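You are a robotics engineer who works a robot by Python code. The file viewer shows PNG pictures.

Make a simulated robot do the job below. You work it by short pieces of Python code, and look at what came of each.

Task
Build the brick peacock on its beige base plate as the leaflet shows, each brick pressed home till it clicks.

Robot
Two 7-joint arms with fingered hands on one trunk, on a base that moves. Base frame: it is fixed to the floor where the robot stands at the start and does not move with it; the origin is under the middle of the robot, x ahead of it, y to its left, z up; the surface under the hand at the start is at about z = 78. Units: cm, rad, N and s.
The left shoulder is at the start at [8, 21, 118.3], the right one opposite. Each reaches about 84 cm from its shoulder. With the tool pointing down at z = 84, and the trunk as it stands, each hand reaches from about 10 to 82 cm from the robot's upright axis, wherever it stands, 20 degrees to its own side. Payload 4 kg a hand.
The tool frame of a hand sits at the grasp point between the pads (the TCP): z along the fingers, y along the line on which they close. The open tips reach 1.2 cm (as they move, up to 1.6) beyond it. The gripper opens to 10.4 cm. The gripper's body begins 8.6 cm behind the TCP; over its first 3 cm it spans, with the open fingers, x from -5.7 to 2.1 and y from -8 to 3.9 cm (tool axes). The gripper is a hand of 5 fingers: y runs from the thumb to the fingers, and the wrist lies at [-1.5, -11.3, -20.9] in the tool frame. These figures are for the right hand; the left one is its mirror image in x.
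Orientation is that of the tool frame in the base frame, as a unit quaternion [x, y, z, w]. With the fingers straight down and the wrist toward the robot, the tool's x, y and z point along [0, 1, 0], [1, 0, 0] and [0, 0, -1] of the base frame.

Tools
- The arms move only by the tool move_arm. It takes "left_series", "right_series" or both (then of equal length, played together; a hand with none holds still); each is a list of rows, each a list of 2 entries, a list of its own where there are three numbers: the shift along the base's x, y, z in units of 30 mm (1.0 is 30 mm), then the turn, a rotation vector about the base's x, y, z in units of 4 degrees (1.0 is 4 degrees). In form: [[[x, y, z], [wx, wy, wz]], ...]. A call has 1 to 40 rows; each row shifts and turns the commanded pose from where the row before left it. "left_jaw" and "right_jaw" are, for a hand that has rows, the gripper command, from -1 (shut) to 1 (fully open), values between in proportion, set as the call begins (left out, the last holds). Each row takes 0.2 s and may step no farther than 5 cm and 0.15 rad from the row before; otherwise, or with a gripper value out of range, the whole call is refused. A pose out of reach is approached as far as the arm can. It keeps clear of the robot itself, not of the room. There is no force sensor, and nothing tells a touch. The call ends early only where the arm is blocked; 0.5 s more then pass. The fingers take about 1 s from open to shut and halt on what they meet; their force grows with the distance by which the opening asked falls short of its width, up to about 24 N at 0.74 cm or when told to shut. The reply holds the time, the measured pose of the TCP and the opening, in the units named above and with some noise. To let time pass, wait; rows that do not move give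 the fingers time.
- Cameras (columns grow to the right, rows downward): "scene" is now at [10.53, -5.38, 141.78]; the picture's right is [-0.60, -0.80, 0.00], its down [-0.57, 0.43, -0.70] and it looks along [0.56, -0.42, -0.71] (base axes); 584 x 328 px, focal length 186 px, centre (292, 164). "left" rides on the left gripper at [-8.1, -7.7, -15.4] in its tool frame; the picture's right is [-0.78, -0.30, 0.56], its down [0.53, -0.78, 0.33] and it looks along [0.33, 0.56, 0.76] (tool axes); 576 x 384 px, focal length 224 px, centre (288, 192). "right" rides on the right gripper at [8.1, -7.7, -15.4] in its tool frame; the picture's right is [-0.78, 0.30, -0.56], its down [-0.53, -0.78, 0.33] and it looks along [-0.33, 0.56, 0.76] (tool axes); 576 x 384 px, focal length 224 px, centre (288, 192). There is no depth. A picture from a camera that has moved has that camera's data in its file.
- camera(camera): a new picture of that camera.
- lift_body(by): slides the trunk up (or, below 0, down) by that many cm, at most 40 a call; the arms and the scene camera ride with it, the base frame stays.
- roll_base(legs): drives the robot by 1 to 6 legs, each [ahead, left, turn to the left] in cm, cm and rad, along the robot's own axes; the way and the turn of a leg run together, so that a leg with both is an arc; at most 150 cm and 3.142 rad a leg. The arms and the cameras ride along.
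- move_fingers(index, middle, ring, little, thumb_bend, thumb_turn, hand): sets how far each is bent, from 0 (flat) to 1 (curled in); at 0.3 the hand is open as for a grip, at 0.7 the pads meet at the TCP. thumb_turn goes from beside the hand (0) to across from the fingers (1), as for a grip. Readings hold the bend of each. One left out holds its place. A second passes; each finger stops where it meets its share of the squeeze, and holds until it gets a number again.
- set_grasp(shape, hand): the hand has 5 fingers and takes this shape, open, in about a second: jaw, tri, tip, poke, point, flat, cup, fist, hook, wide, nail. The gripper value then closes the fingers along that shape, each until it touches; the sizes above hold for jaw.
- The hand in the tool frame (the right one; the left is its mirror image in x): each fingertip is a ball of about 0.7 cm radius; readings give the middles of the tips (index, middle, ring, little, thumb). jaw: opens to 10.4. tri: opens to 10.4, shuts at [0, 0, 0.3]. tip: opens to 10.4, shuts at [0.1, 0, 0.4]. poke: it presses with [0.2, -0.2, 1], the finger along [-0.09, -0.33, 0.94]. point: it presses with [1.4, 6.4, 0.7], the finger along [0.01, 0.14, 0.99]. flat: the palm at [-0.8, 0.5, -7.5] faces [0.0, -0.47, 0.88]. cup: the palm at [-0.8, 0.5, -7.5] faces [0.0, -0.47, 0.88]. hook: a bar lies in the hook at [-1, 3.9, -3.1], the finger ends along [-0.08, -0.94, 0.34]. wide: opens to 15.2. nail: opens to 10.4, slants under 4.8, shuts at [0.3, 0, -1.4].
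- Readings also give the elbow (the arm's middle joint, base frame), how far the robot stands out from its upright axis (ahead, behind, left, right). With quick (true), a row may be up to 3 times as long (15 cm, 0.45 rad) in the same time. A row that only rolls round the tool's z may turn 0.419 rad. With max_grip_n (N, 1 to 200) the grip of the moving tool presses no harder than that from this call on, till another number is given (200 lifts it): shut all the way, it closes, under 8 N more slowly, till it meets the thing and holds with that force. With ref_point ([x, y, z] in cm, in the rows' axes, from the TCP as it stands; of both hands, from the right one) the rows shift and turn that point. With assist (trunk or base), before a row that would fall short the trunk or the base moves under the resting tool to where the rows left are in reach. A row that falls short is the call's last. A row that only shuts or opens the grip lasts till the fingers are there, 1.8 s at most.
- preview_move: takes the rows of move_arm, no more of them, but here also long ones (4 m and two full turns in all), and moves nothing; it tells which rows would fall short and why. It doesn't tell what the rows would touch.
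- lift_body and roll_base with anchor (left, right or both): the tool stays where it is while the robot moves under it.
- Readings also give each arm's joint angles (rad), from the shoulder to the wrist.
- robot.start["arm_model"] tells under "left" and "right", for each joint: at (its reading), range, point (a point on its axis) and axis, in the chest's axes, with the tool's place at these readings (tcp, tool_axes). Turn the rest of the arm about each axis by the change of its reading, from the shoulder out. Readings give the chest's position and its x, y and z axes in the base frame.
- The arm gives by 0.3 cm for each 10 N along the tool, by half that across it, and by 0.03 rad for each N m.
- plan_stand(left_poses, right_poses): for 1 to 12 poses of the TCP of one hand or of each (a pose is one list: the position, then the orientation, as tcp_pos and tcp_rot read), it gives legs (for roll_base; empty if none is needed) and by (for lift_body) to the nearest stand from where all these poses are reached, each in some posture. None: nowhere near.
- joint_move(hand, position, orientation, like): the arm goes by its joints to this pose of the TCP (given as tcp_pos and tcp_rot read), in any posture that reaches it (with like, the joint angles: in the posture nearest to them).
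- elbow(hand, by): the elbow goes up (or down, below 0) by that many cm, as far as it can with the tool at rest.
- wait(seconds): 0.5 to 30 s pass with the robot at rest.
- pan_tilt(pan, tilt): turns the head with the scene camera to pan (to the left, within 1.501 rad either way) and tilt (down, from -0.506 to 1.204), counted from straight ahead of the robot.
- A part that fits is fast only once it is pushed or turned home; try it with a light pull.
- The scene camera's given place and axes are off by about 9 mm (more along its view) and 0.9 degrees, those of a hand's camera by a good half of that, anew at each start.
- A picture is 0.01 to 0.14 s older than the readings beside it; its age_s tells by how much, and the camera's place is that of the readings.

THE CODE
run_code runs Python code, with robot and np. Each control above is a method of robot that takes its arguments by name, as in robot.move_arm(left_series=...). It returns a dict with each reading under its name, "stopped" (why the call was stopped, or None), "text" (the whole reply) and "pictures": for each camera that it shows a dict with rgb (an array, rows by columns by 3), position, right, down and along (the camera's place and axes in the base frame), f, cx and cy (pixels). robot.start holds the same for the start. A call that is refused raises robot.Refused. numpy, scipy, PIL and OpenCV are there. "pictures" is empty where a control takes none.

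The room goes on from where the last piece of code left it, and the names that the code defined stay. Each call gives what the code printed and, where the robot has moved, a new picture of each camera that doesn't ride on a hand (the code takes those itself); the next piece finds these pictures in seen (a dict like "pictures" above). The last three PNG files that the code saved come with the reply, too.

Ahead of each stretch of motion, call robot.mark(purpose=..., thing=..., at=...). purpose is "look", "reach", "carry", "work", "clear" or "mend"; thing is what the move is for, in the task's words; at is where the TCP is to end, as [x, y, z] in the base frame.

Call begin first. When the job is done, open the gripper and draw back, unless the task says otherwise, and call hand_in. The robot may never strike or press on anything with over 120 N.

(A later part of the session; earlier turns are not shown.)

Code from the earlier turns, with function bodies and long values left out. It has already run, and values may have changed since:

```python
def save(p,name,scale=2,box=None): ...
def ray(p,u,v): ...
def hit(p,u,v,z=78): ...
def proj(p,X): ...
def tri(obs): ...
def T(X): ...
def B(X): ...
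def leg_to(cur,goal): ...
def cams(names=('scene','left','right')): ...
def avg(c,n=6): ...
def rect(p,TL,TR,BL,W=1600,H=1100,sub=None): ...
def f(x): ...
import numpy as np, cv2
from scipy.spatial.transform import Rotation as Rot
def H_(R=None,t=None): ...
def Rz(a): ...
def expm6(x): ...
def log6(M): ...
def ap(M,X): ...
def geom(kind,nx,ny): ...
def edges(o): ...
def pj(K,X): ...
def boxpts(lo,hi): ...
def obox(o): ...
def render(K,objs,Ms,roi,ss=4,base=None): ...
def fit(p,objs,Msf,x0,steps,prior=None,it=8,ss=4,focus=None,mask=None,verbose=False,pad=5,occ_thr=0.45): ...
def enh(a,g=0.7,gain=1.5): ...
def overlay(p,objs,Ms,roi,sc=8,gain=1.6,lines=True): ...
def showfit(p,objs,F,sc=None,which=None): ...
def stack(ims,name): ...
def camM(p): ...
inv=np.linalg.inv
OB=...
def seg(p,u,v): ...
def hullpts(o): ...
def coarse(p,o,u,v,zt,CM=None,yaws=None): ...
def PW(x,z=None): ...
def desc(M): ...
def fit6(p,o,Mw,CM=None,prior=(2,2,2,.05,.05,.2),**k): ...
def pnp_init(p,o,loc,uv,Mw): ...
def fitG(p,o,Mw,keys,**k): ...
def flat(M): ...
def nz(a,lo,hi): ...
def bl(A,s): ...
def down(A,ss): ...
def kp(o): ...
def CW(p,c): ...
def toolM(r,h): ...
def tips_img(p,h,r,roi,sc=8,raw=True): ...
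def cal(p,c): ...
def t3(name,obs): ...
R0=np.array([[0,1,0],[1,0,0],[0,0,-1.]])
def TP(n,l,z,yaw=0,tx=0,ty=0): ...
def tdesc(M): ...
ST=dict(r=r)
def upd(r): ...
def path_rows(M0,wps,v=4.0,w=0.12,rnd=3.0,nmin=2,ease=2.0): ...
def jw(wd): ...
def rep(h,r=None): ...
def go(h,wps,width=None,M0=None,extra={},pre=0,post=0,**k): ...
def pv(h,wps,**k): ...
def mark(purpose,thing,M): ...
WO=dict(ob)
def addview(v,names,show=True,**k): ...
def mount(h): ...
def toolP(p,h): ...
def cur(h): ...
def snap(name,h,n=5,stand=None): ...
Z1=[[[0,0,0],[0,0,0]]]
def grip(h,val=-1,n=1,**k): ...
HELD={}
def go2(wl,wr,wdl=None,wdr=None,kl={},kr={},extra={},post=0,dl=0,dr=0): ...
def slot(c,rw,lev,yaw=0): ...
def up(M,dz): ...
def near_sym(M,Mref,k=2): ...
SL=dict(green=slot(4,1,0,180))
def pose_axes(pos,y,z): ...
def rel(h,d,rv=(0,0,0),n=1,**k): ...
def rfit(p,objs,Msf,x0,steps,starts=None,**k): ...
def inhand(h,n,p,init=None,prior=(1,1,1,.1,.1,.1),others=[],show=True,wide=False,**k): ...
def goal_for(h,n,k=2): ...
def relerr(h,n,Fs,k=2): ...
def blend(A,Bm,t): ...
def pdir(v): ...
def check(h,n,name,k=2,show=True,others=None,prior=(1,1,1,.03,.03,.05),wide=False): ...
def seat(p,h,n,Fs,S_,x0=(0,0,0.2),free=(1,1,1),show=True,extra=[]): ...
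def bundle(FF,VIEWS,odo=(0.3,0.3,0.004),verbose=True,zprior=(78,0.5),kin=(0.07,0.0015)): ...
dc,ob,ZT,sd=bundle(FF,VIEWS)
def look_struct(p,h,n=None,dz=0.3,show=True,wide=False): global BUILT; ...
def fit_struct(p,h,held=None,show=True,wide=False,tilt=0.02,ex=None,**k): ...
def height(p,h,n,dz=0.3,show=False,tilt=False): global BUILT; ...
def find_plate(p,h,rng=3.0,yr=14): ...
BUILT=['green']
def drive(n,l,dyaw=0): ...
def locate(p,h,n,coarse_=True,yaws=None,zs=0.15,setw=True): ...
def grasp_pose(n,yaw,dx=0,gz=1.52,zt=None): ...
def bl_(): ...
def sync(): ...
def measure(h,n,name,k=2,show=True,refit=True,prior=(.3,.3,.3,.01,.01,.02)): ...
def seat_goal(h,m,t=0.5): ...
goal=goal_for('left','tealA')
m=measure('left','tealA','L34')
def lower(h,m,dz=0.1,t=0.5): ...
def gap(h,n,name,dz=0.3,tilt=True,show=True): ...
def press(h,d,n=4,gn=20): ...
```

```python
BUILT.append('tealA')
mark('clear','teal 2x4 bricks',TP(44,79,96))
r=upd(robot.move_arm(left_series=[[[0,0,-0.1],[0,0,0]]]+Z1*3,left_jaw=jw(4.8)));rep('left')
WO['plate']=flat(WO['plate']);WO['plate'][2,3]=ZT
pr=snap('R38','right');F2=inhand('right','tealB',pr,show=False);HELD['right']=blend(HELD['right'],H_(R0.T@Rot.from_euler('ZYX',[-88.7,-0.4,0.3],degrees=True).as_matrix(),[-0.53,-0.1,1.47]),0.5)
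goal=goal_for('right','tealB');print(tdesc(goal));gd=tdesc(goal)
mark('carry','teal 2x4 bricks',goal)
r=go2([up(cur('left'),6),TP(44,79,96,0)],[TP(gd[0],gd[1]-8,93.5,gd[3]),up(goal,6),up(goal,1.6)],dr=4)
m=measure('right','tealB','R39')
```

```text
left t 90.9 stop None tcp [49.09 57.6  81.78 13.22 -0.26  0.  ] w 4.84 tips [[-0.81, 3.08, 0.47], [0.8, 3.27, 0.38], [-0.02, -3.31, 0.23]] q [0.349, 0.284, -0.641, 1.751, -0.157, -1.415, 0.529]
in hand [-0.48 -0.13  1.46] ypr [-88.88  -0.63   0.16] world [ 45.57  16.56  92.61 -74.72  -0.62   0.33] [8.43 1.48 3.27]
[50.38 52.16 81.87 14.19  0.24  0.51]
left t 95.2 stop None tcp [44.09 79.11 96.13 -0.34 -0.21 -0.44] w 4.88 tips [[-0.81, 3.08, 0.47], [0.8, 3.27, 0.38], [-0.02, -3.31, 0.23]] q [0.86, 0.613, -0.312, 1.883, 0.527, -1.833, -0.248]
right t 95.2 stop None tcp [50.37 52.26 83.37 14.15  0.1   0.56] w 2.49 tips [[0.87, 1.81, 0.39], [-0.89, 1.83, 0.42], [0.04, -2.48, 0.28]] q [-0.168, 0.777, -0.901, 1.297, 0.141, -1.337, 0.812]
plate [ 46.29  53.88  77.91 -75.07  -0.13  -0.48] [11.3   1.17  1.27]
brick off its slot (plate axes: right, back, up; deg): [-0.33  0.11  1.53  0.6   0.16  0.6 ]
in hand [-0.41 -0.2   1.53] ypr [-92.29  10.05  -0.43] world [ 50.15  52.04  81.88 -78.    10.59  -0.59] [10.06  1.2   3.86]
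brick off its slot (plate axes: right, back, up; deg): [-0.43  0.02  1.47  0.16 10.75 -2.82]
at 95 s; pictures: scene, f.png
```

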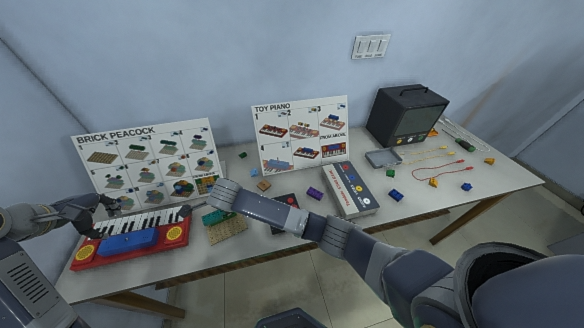

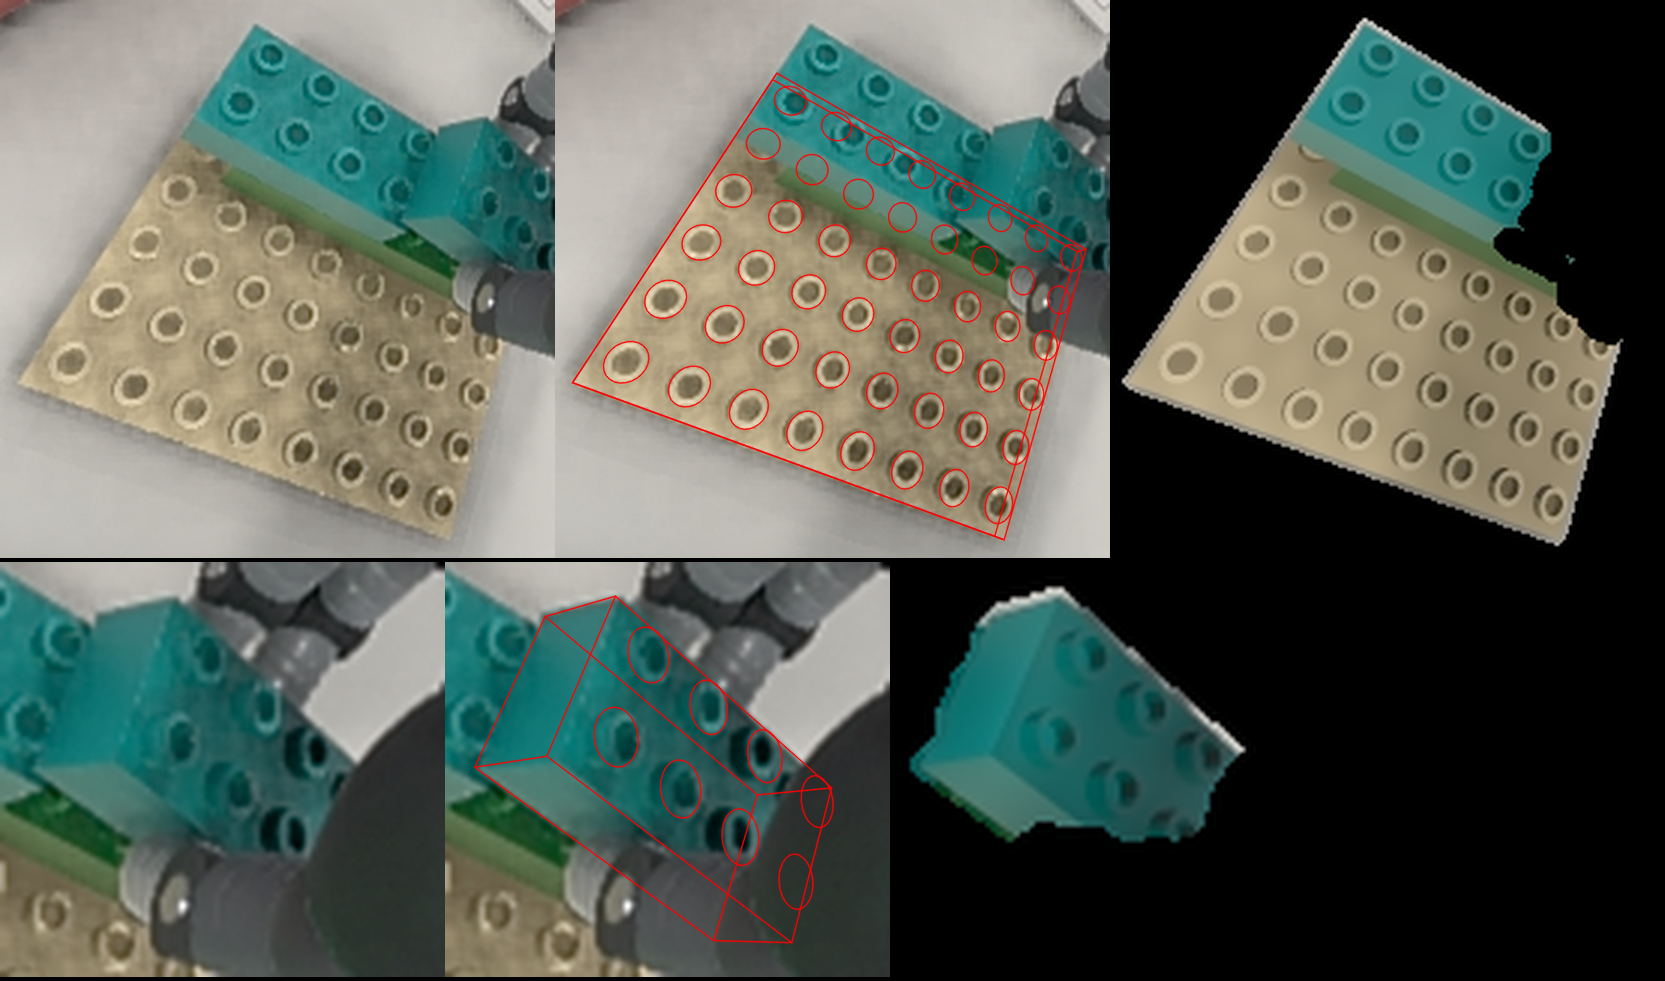

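```python
mark('mend','teal 2x4 bricks',goal)
HELD['right']=m['H1']
r=rel('right',pdir([0.8,-0.1,0])+[0,0,1.0],n=2)
pr=snap('R40','right');Fs=fit_struct(pr,'right',held='tealB',show=False);WO['plate']=Fs['W'];sync()
F=inhand('right','tealB',pr,others=['plate']+BUILT,wide=True,prior=(1,1,1,.2,.2,.2));e,S_=relerr('right','tealB',Fs)
```

```text
right t 96.6 stop None tcp [50.54 51.24 84.36 14.15  0.05  0.41] w 2.58 tips [[0.87, 1.81, 0.39], [-0.89, 1.83, 0.42], [-0.09, -2.42, 0.26]] q [-0.131, 0.784, -0.915, 1.333, 0.162, -1.363, 0.796]
plate [ 46.25  53.71  78.02 -75.19  -0.04  -0.57] [12.08  1.25  1.37]
in hand [-0.41 -0.17  1.46] ypr [-88.4    7.45  -1.2 ] world [ 50.28  50.93  83.   -74.22   7.9   -1.34] [9.54 1.31 4.32]
brick off its slot (plate axes: right, back, up; deg): [ 0.52 -0.05  2.49 -0.84  7.91  1.1 ]
at 97 s; pictures: scene, h.png
```

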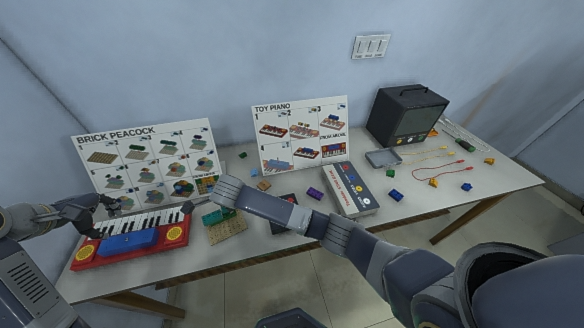

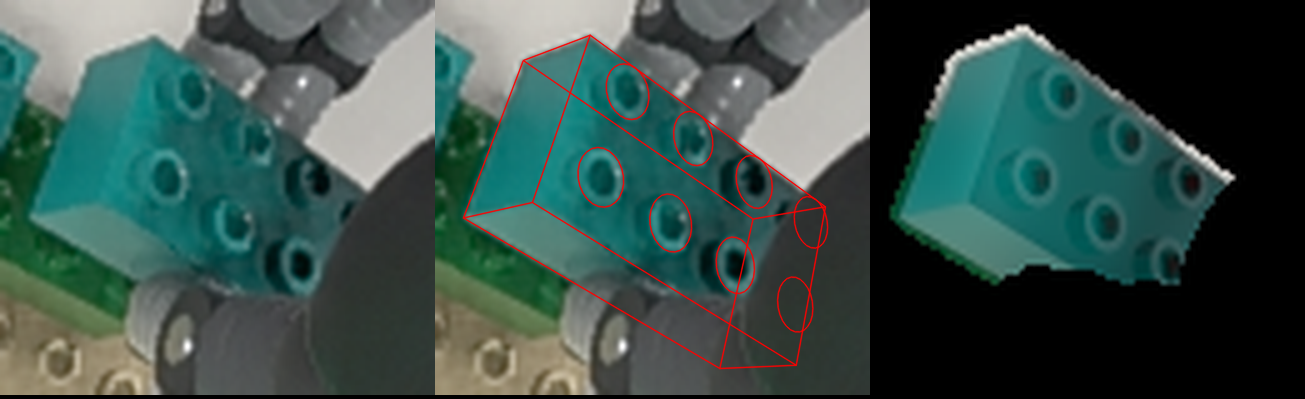

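```python
def offs(g,v): return H_(None,pdir(v))@g
goal=flat(Fs['W'])@S_@inv(HELD['right']);print(tdesc(goal))
mark('carry','teal 2x4 bricks',goal)
r=go('right',[offs(goal,[0.45,0,2.2]),offs(goal,[0.4,0,1.0])],M0=toolP(pr,'right'),v=1.0,w=0.06,rnd=0.4)
m=measure('right','tealB','R41',prior=(.3,.3,.3,.03,.03,.03))
```

```text
[50.16 52.04 81.93 13.22 -1.41 -7.41]
right t 98.1 stop None tcp [50.4  51.45 82.76 13.36 -1.35 -7.34] w 2.48 tips [[0.87, 1.81, 0.39], [-0.89, 1.83, 0.42], [0.01, -2.31, 0.31]] q [-0.206, 0.805, -0.965, 1.258, 0.056, -1.401, 0.848]
plate [ 46.36  53.79  77.88 -75.19  -0.05  -0.39] [11.35  1.21  1.32]
brick off its slot (plate axes: right, back, up; deg): [0.54 0.02 1.03 0.15 0.09 0.11]
in hand [-0.38 -0.17  1.48] ypr [-88.9    7.58  -1.06] world [ 50.44  51.03  81.39 -75.58   0.18  -0.03] [8.78 1.09 3.51]
brick off its slot (plate axes: right, back, up; deg): [ 0.51  0.02  1.    0.35  0.23 -0.39]
at 98 s; pictures: scene, f.png
```

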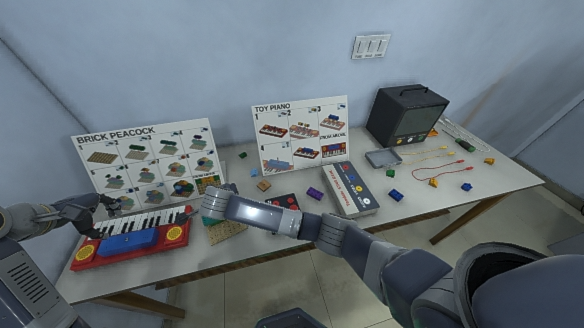

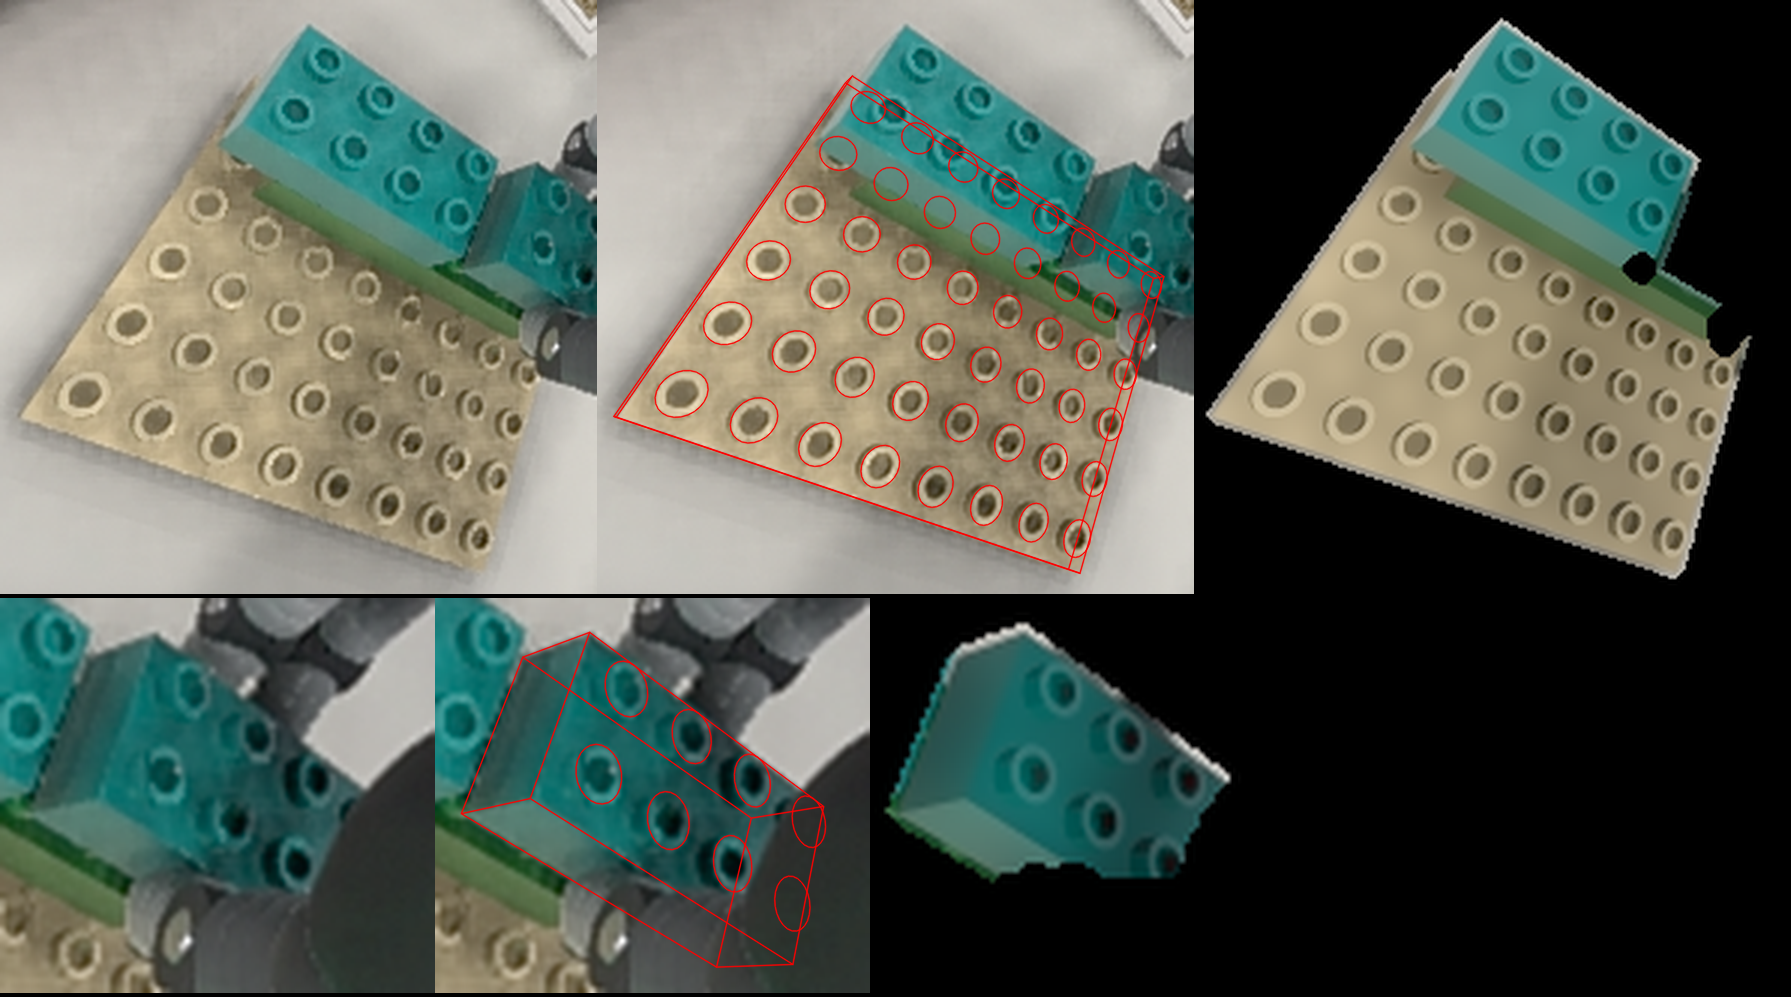

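```python
def lower(h,m,dz=0.1,t=0.5):
    g=seat_goal(h,m,t);M0=toolP(m['p'],h);hh=M0[2,3]-g[2,3]
    a=path_rows(M0,[up(g,min(0.8,hh))],v=0.6,ease=1.0,w=0.05)+Z1+path_rows(up(g,min(0.8,hh)),[up(g,dz)],v=0.4,ease=1.0)
    r=upd(robot.move_arm(**{h+'_series':a}));rep(h);return r
mark('work','teal 2x4 bricks',goal)
r=lower('right',m);SL['tealB']=m['S']
m2=measure('right','tealB','R42',prior=(.3,.3,.3,.03,.03,.03));d=height(m2['p'],'right','tealB',0.35,tilt=True)
```

```text
right t 99.6 stop None tcp [50.29 52.28 82.17 13.37 -1.45 -7.39] w 2.48 tips [[0.87, 1.81, 0.39], [-0.89, 1.83, 0.42], [0.01, -2.31, 0.31]] q [-0.225, 0.799, -0.965, 1.232, 0.045, -1.382, 0.864]
plate [ 46.36  53.87  77.95 -74.91  -0.02  -0.22] [11.72  1.24  1.45]
brick off its slot (plate axes: right, back, up; deg): [ 0.07  0.03  0.29  0.34  0.16 -0.31]
in hand [-0.44 -0.14  1.5 ] ypr [-88.77   6.88  -1.26] world [ 50.37  51.52  80.72 -75.36  -0.48   0.02] [8.79 1.07 3.54]
brick off its slot (plate axes: right, back, up; deg): [ 0.12  0.06  0.27  0.23 -0.46 -0.45]
plate [ 46.36  53.87  77.95 -74.91  -0.    -0.19] [11.75  1.24  1.26]
seat tealB [ 0.   -0.    0.37] [0. 0. 0.] [9.28 1.07 3.54]
  dz, tilt [0.36 0.16 0.36]
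at 100 s; pictures: scene, f.png
```

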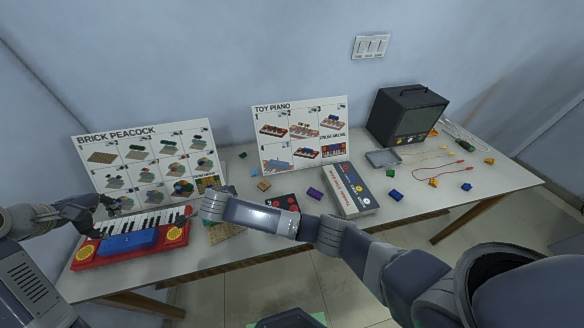

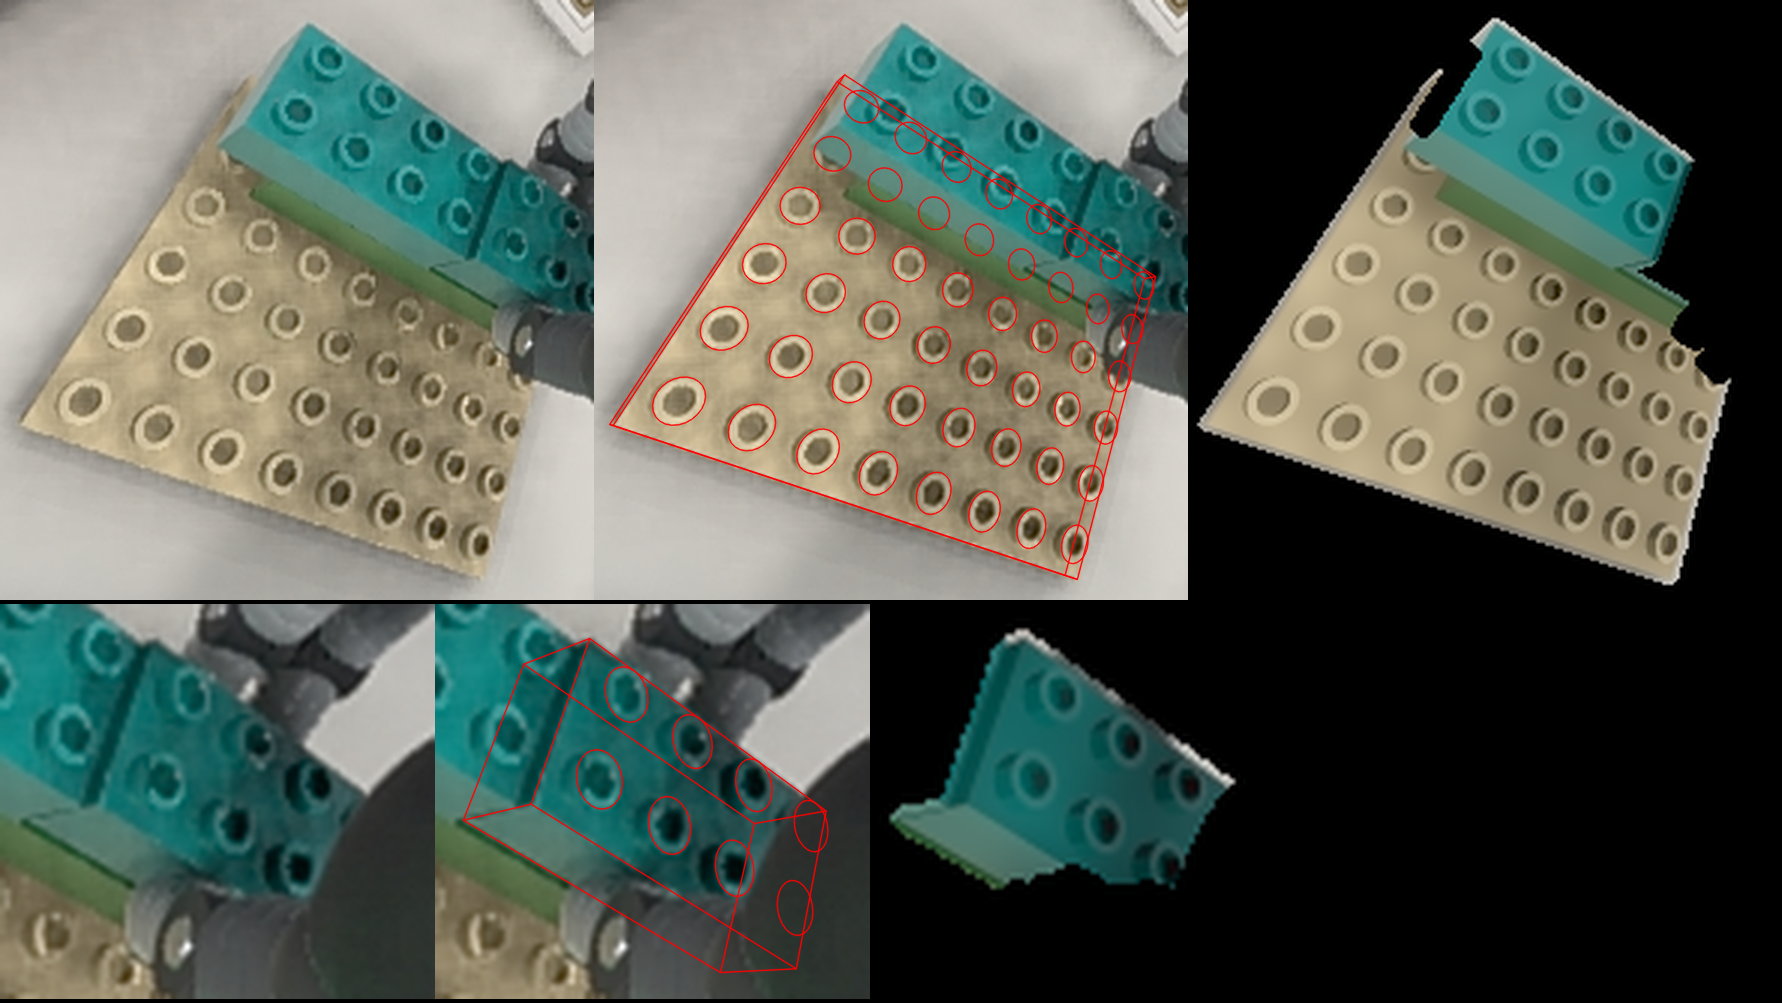

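```python
r=press('right',1.5)
gap('right','tealB','R43',dz=0.15)
```

```text
right t 100.8 stop None tcp [50.44 52.25 81.52 13.48 -1.6  -7.59] w 2.36 tips [[0.88, 1.62, 0.34], [-1.0, 1.66, 0.29], [-0.11, -2.36, 0.32]] q [-0.236, 0.798, -0.962, 1.203, 0.042, -1.36, 0.866]
plate [ 46.33  53.83  77.84 -74.96  -0.    -0.13] [12.23  1.33  1.35]
seat tealB [-0.    0.    0.02] [0. 0. 0.] [8.21 1.06 3.54]
  dz, tilt [ 0.02 -0.02 -0.14]
chest tilt 0.0005 tool [50.35 52.18 81.51 13.49 -1.58 -7.46]
at 101 s; pictures: scene, h.png
```

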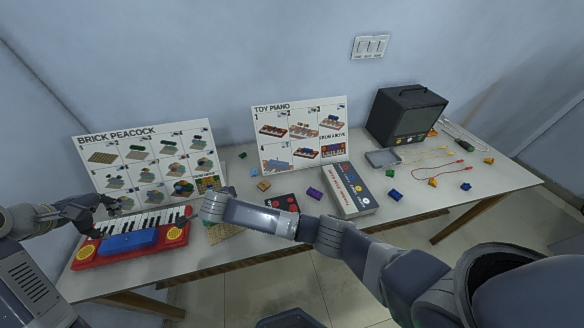

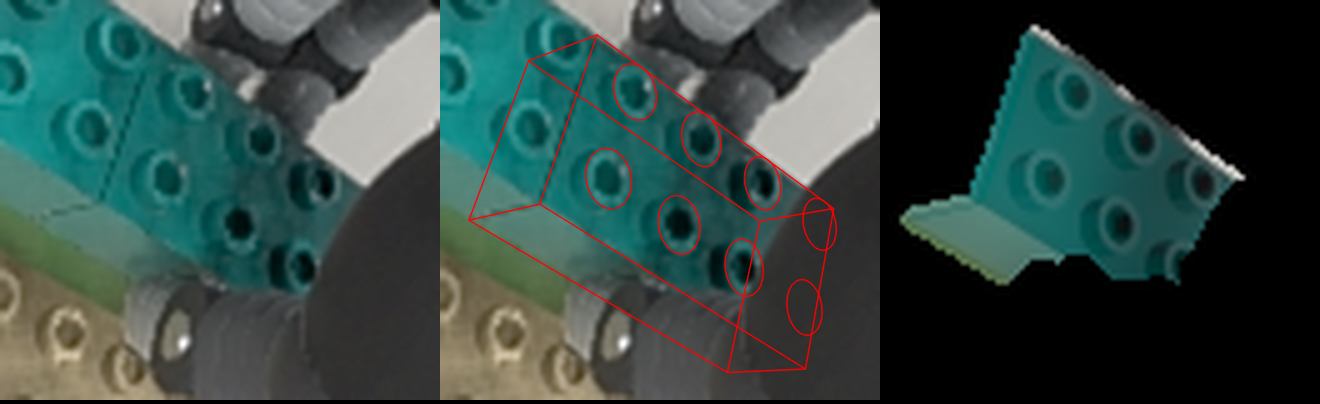

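```python
def pull(h,n,name,back=1.4,lift=0.25):
    r=rel(h,[0,0,back+lift],n=4,max_grip_n=10);return gap(h,n,name,dz=0.03,tilt=False,show=False)
def letgo(h,wps,lift=0.25,width=4.9,**k):
    c=cur(h);a=[[[0,0,-lift/3],[0,0,0]]]+Z1*3+path_rows(up(c,-lift),wps,**k)
    r=upd(robot.move_arm(**{h+'_series':a,h+'_jaw':jw(width)}));rep(h);return r
d=pull('right','tealB','R44')
GP=grasp_pose('purple',-48);print(tdesc(GP))
c=cur('right');wp=[up(c,7),TP(51,40,93,0),up(GP,12),up(GP,4)]
rr=pv('right',wp+[GP])
```

```text
right t 102.1 stop None tcp [50.24 52.04 81.92 13.44 -0.98 -7.54] w 2.36 tips [[1.01, 1.69, 0.4], [-0.88, 1.79, 0.33], [0.04, -2.32, 0.33]] q [-0.23, 0.801, -0.956, 1.225, 0.049, -1.388, 0.855]
plate [ 46.19  53.71  78.07 -74.93  -1.06  -0.27] [11.66  1.23  1.23]
seat tealB [-0.    0.    0.01] [0. 0. 0.] [7.88 1.1  3.6 ]
chest tilt -0.0024 tool [50.24 52.09 81.97 13.4  -0.88 -7.56]
[ 51.14  18.35  79.4  -48.7    0.     0.  ]
every row is in reach
right fingertips at the last pose, as now bent (base frame): [[47.4, -29.6, 79.1], [45.6, -29.4, 79.1], [44.4, -27.0, 86.1], [43.2, -26.6, 86.6], [47.1, -25.4, 79.2]]
at 102 s; pictures: scene
```

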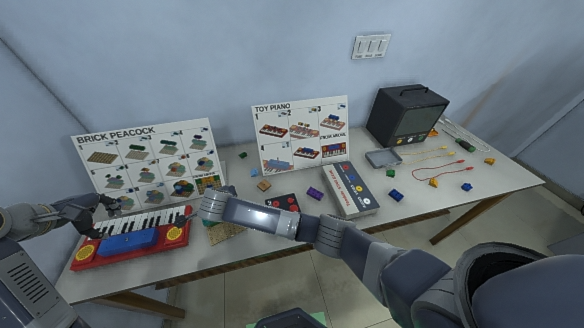

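```python
BUILT.append('tealB');WO['plate']=flat(WO['plate']);WO['plate'][2,3]=ZT
mark('reach','purple 2x4 brick',GP)
r=letgo('right',wp)
pr=snap('R45','right');F=locate(pr,'right','purple');stack([F['im']],'f.png')
save(dict(rgb=enh(pr['rgb'])),'r.png',2)
```

```text
right t 106.5 stop None tcp [ 51.19  18.35  83.39 -48.55  -0.11   0.12] w 5.0 tips [[0.84, 3.22, 0.44], [-0.95, 3.23, 0.41], [-0.01, -3.29, 0.33]] q [0.419, 0.515, -0.778, 1.597, -0.241, -1.712, 1.122]
purple right [51.05 18.39 77.92 41.45] [7.33 1.5  0.59]
at 106 s; pictures: scene, f.png, r.png
```

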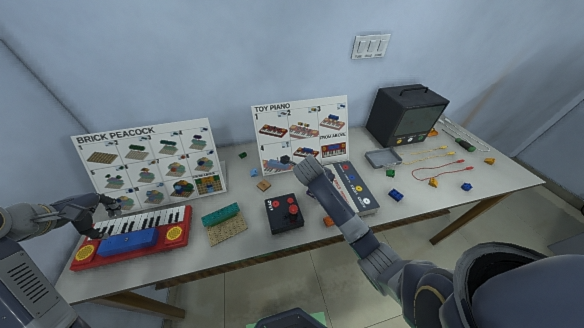

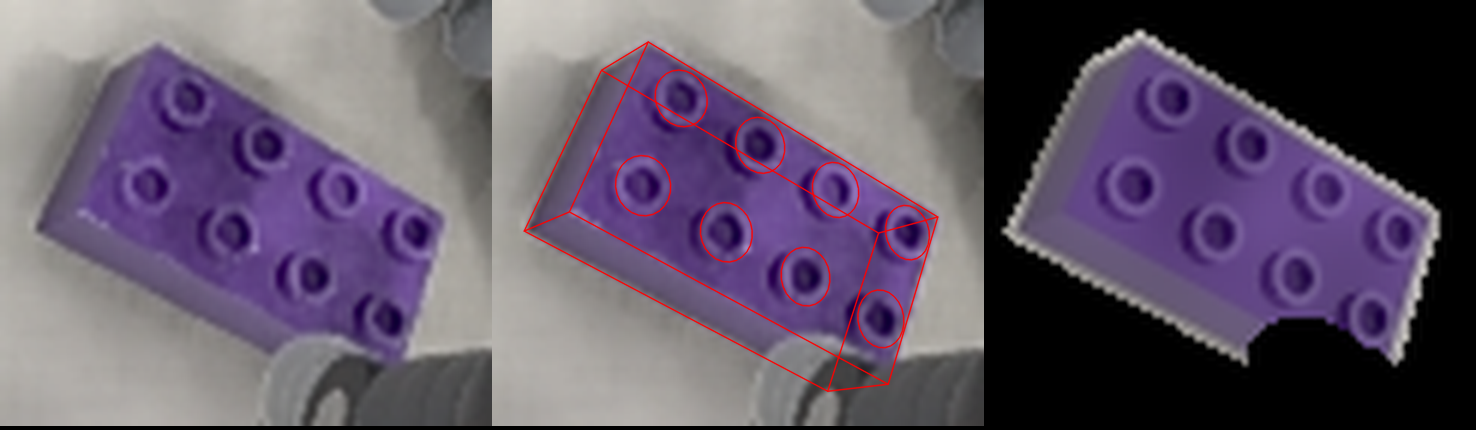

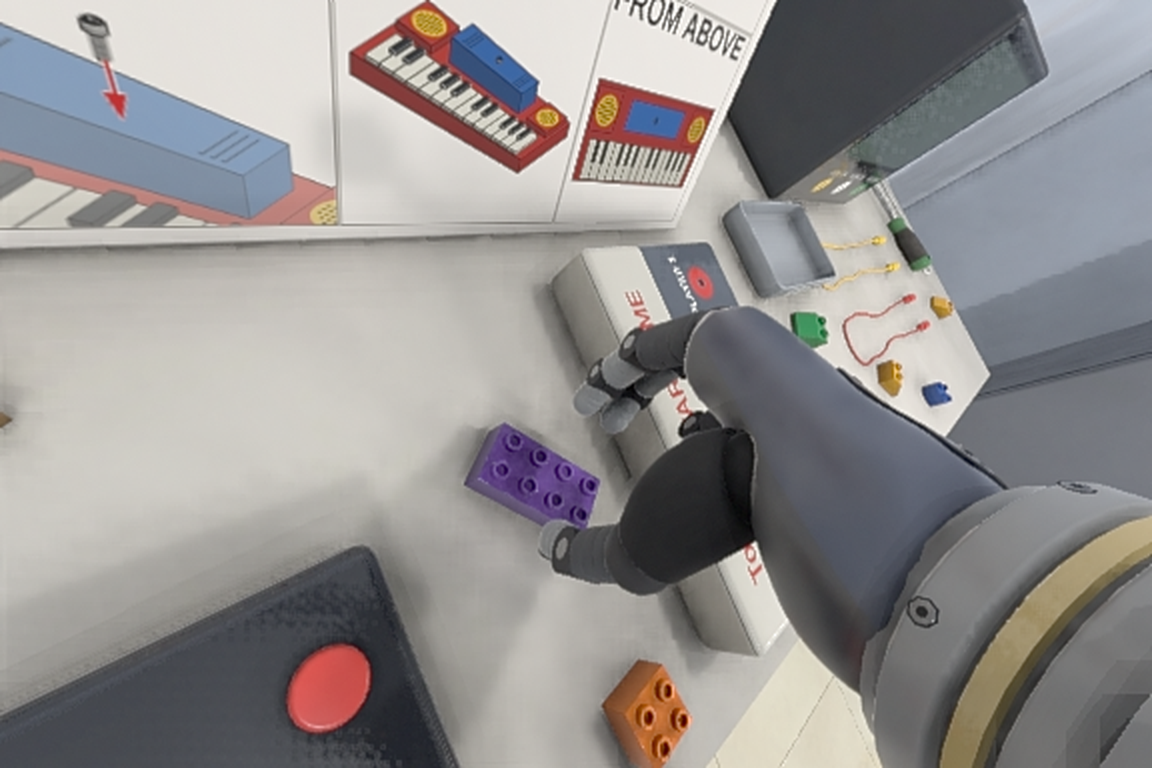

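```python
CNT=[50]
def nm(h): CNT[0]+=1;return h[0].upper()+str(CNT[0])
def descend(h,n,p,yaw,dx=0,gz=1.5):
    g=grasp_pose(n,yaw,dx=dx,gz=gz);r=go(h,[up(g,2.3),g],M0=toolP(p,h),v=1.6,rnd=.6)
    p=snap(nm(h),h);F=locate(p,h,n,False);HELD[h]=inv(toolP(p,h))@F['W'];print('brick in tool',HELD[h][:3,3]);return p,F
def close(h,gz=1.5,gn=7):
    dz=float(np.clip(gz-HELD[h][2,3],-0.3,0.0)*0.8)
    r=upd(robot.move_arm(**{h+'_series':[[[0,0,dz/3],[0,0,0]]]+Z1*5,h+'_jaw':-1},max_grip_n=gn));rep(h);HELD[h]=H_(None,[0,-0.12,dz])@HELD[h];return r
pr,F=descend('right','purple',pr,-48)
assert abs(HELD['right'][1,3])<0.4 and abs(HELD['right'][2,3]-1.5)<0.3
close('right')
r=go('right',up(cur('right'),3),v=1.5)
pr=snap(nm('right'),'right');F=inhand('right','purple',pr,wide=True,prior=(1,1,1,.05,.05,.1))
```

```text
right t 107.9 stop None tcp [ 51.25  18.09  79.23 -48.66  -0.1    0.24] w 5.0 tips [[0.84, 3.22, 0.44], [-0.95, 3.23, 0.41], [-0.01, -3.29, 0.33]] q [0.45, 0.457, -0.82, 1.52, -0.269, -1.588, 1.169]
purple right [51.15 18.49 77.78 41.43] [6.55 1.51 0.55]
brick in tool [ 0.01 -0.16  1.4 ]
right t 110.2 stop None tcp [ 51.27  18.16  79.29 -48.66  -0.22   0.13] w 2.59 tips [[0.77, 2.04, 0.42], [-0.81, 1.89, 0.44], [0.0, -2.33, 0.35]] q [0.45, 0.456, -0.82, 1.522, -0.271, -1.592, 1.168]
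right t 111.5 stop None tcp [ 51.19  18.27  82.41 -48.55  -0.1    0.24] w 2.58 tips [[0.77, 2.04, 0.42], [-0.97, 1.98, 0.47], [0.0, -2.33, 0.35]] q [0.431, 0.503, -0.796, 1.578, -0.244, -1.679, 1.136]
in hand [-0.04 -0.05  1.49] ypr [89.12  0.55  0.72] world [51.23 18.43 80.88 40.6   0.35  0.67] [7.08 1.47 0.59]
at 111 s; pictures: scene, h.png
```

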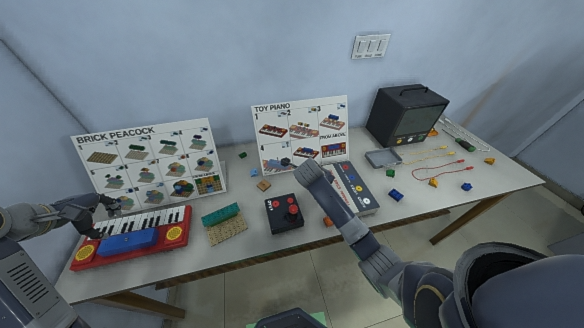

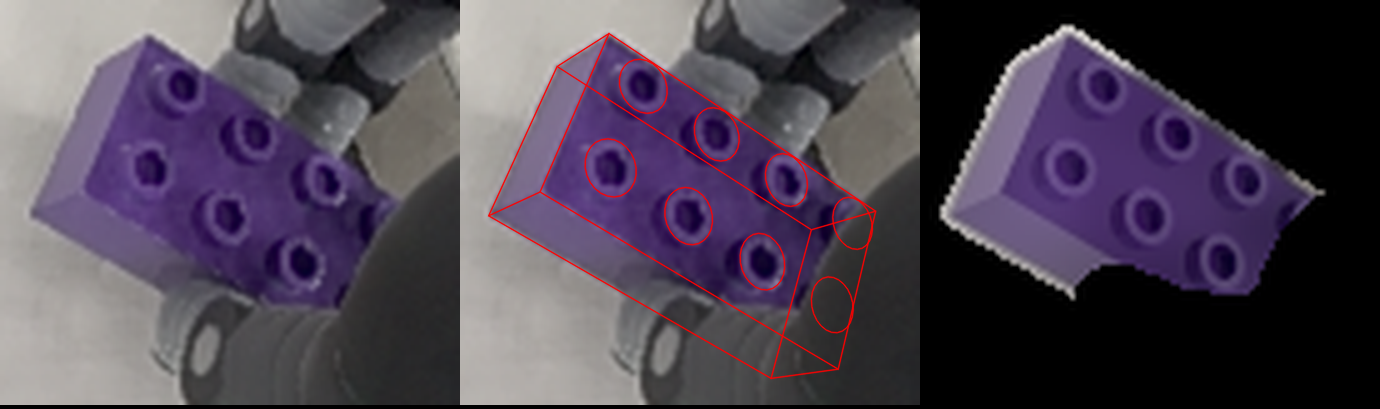

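```python
goal=goal_for('right','purple');gd=tdesc(goal);print(gd)
mark('carry','purple 2x4 brick',goal)
r=go('right',[TP(51.2,19,92.5,-40),TP(50.5,44,92.5,10),up(goal,5),up(goal,1.5)],w=0.13)
m=measure('right','purple',nm('right'))
```

```text
[49.31 54.58 83.81 15.95 -0.72  0.54]
right t 115.0 stop None tcp [49.24 54.49 85.27 15.84 -0.62  0.19] w 2.58 tips [[0.72, 1.89, 0.44], [-0.89, 1.97, 0.39], [0.0, -2.33, 0.35]] q [-0.215, 0.819, -0.915, 1.311, 0.154, -1.377, 0.84]
plate [ 46.25  53.75  78.   -74.3   -0.27  -0.16] [11.87  1.14  1.44]
brick off its slot (plate axes: right, back, up; deg): [ 0.17 -0.15  1.43  0.2   0.03 -0.85]
in hand [-0.02 -0.09  1.44] ypr [89.03  0.73  1.21] world [ 49.2   54.45  83.91 104.75   0.42   0.45] [7.63 2.25 1.11]
brick off its slot (plate axes: right, back, up; deg): [ 0.15 -0.19  1.48 -0.3  -0.14 -0.94]
at 115 s; pictures: scene, f.png
```

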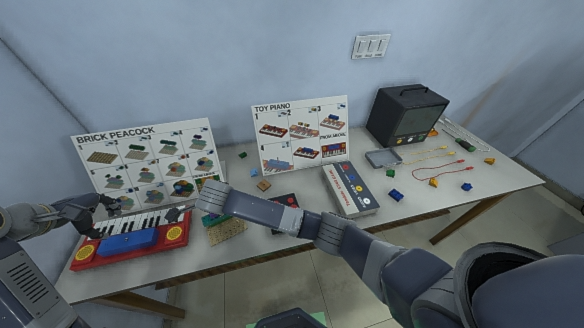

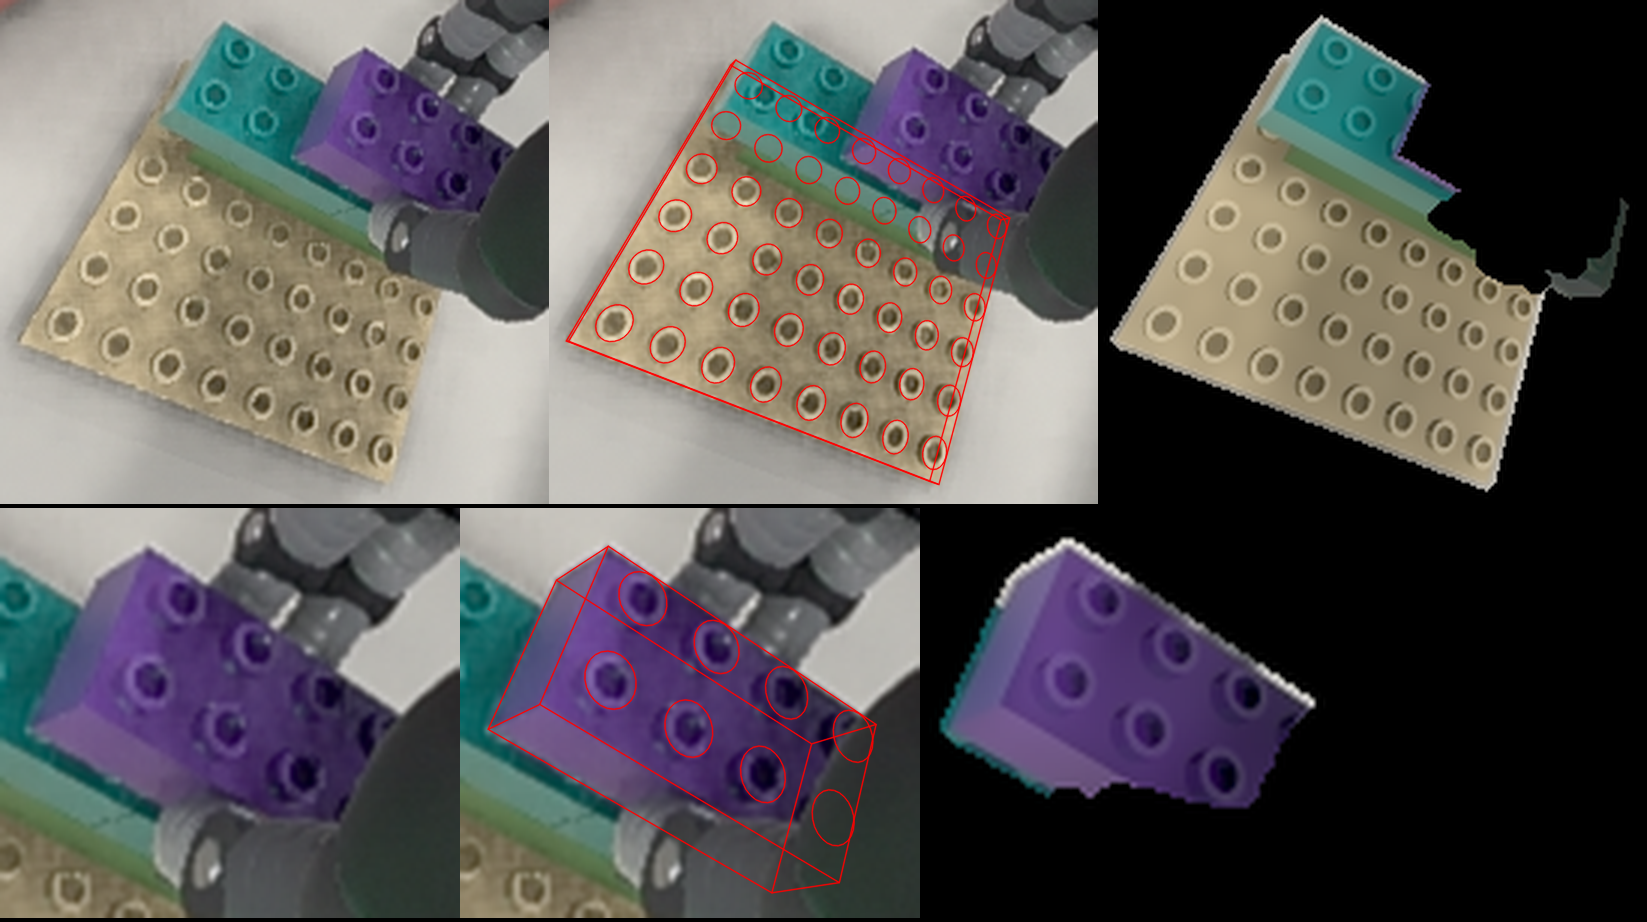

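```python
mark('work','purple 2x4 brick',goal)
r=lower('right',m);SL['purple']=m['S']
m2=measure('right','purple',nm('right'),show=False);d=height(m2['p'],'right','purple',0.35,tilt=True,show=True)
```

```text
right t 116.3 stop None tcp [49.46 54.55 84.16 16.6  -1.05  0.74] w 2.59 tips [[0.72, 1.89, 0.44], [-0.89, 1.97, 0.39], [-0.15, -2.19, 0.28]] q [-0.211, 0.801, -0.918, 1.29, 0.15, -1.33, 0.829]
plate [ 46.17  53.77  78.   -74.14  -0.21  -0.26] [12.76  1.28  2.04]
brick off its slot (plate axes: right, back, up; deg): [ 0.04  0.1   0.34  0.26  0.33 -0.11]
in hand [-0.06 -0.14  1.33] ypr [91.01  1.36  1.34] world [ 49.31  54.6   82.9  107.67   0.63   0.36] [8.39 2.43 1.26]
brick off its slot (plate axes: right, back, up; deg): [ 0.08  0.03  0.47 -0.08 -0.43  1.81]
plate [ 46.17  53.77  78.   -74.14  -0.22  -0.2 ] [12.81  1.27  1.33]
seat purple [ 0.  -0.   0.5] [0. 0. 0.] [12.27  2.61  1.94]
  dz, tilt [ 0.57 -1.53  1.27]
at 116 s; pictures: scene, h.png
```

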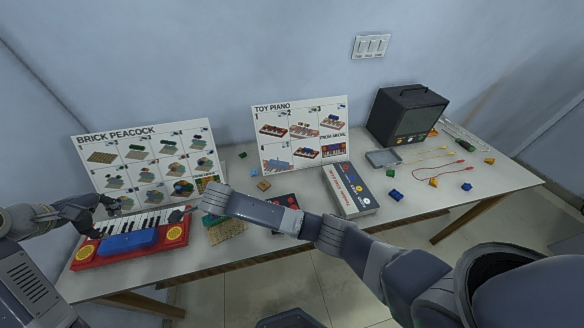

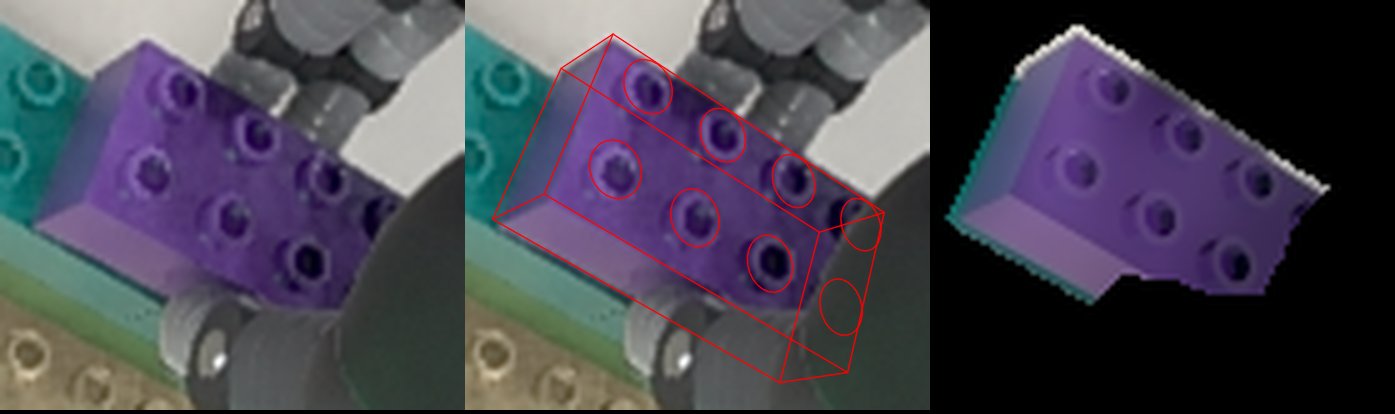

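```python
p=m2['p'];Hs=HELD['right'].copy();HELD['right']=m2['H1']
F=inhand('right','purple',p,others=['plate']+BUILT,prior=(1,1,1,.1,.1,.1),show=False);e,S_=relerr('right','purple',m2['Fs'])
Mp_=m2['Fs']['Ms'][0];roi=(205,165,325,275)
stack([np.hstack([overlay(p,[OB['purple'],dict(OB['tealA'],c=(255,255,0))],[F['Ms'][0],Mp_@SL['tealA']],roi,7,gain=2),overlay(p,[],[],roi,7,gain=2)]),overlay(m['p'],[],[],roi,7,gain=2)],'h.png')
```

```text
in hand [-0.06 -0.13  1.34] ypr [91.01  1.37  1.32] world [ 49.32  54.6   82.89 107.67   0.65   0.33] [8.34 2.43 1.27]
brick off its slot (plate axes: right, back, up; deg): [ 0.08  0.04  0.46 -0.06 -0.44  1.81]
at 116 s; pictures: h.png
```

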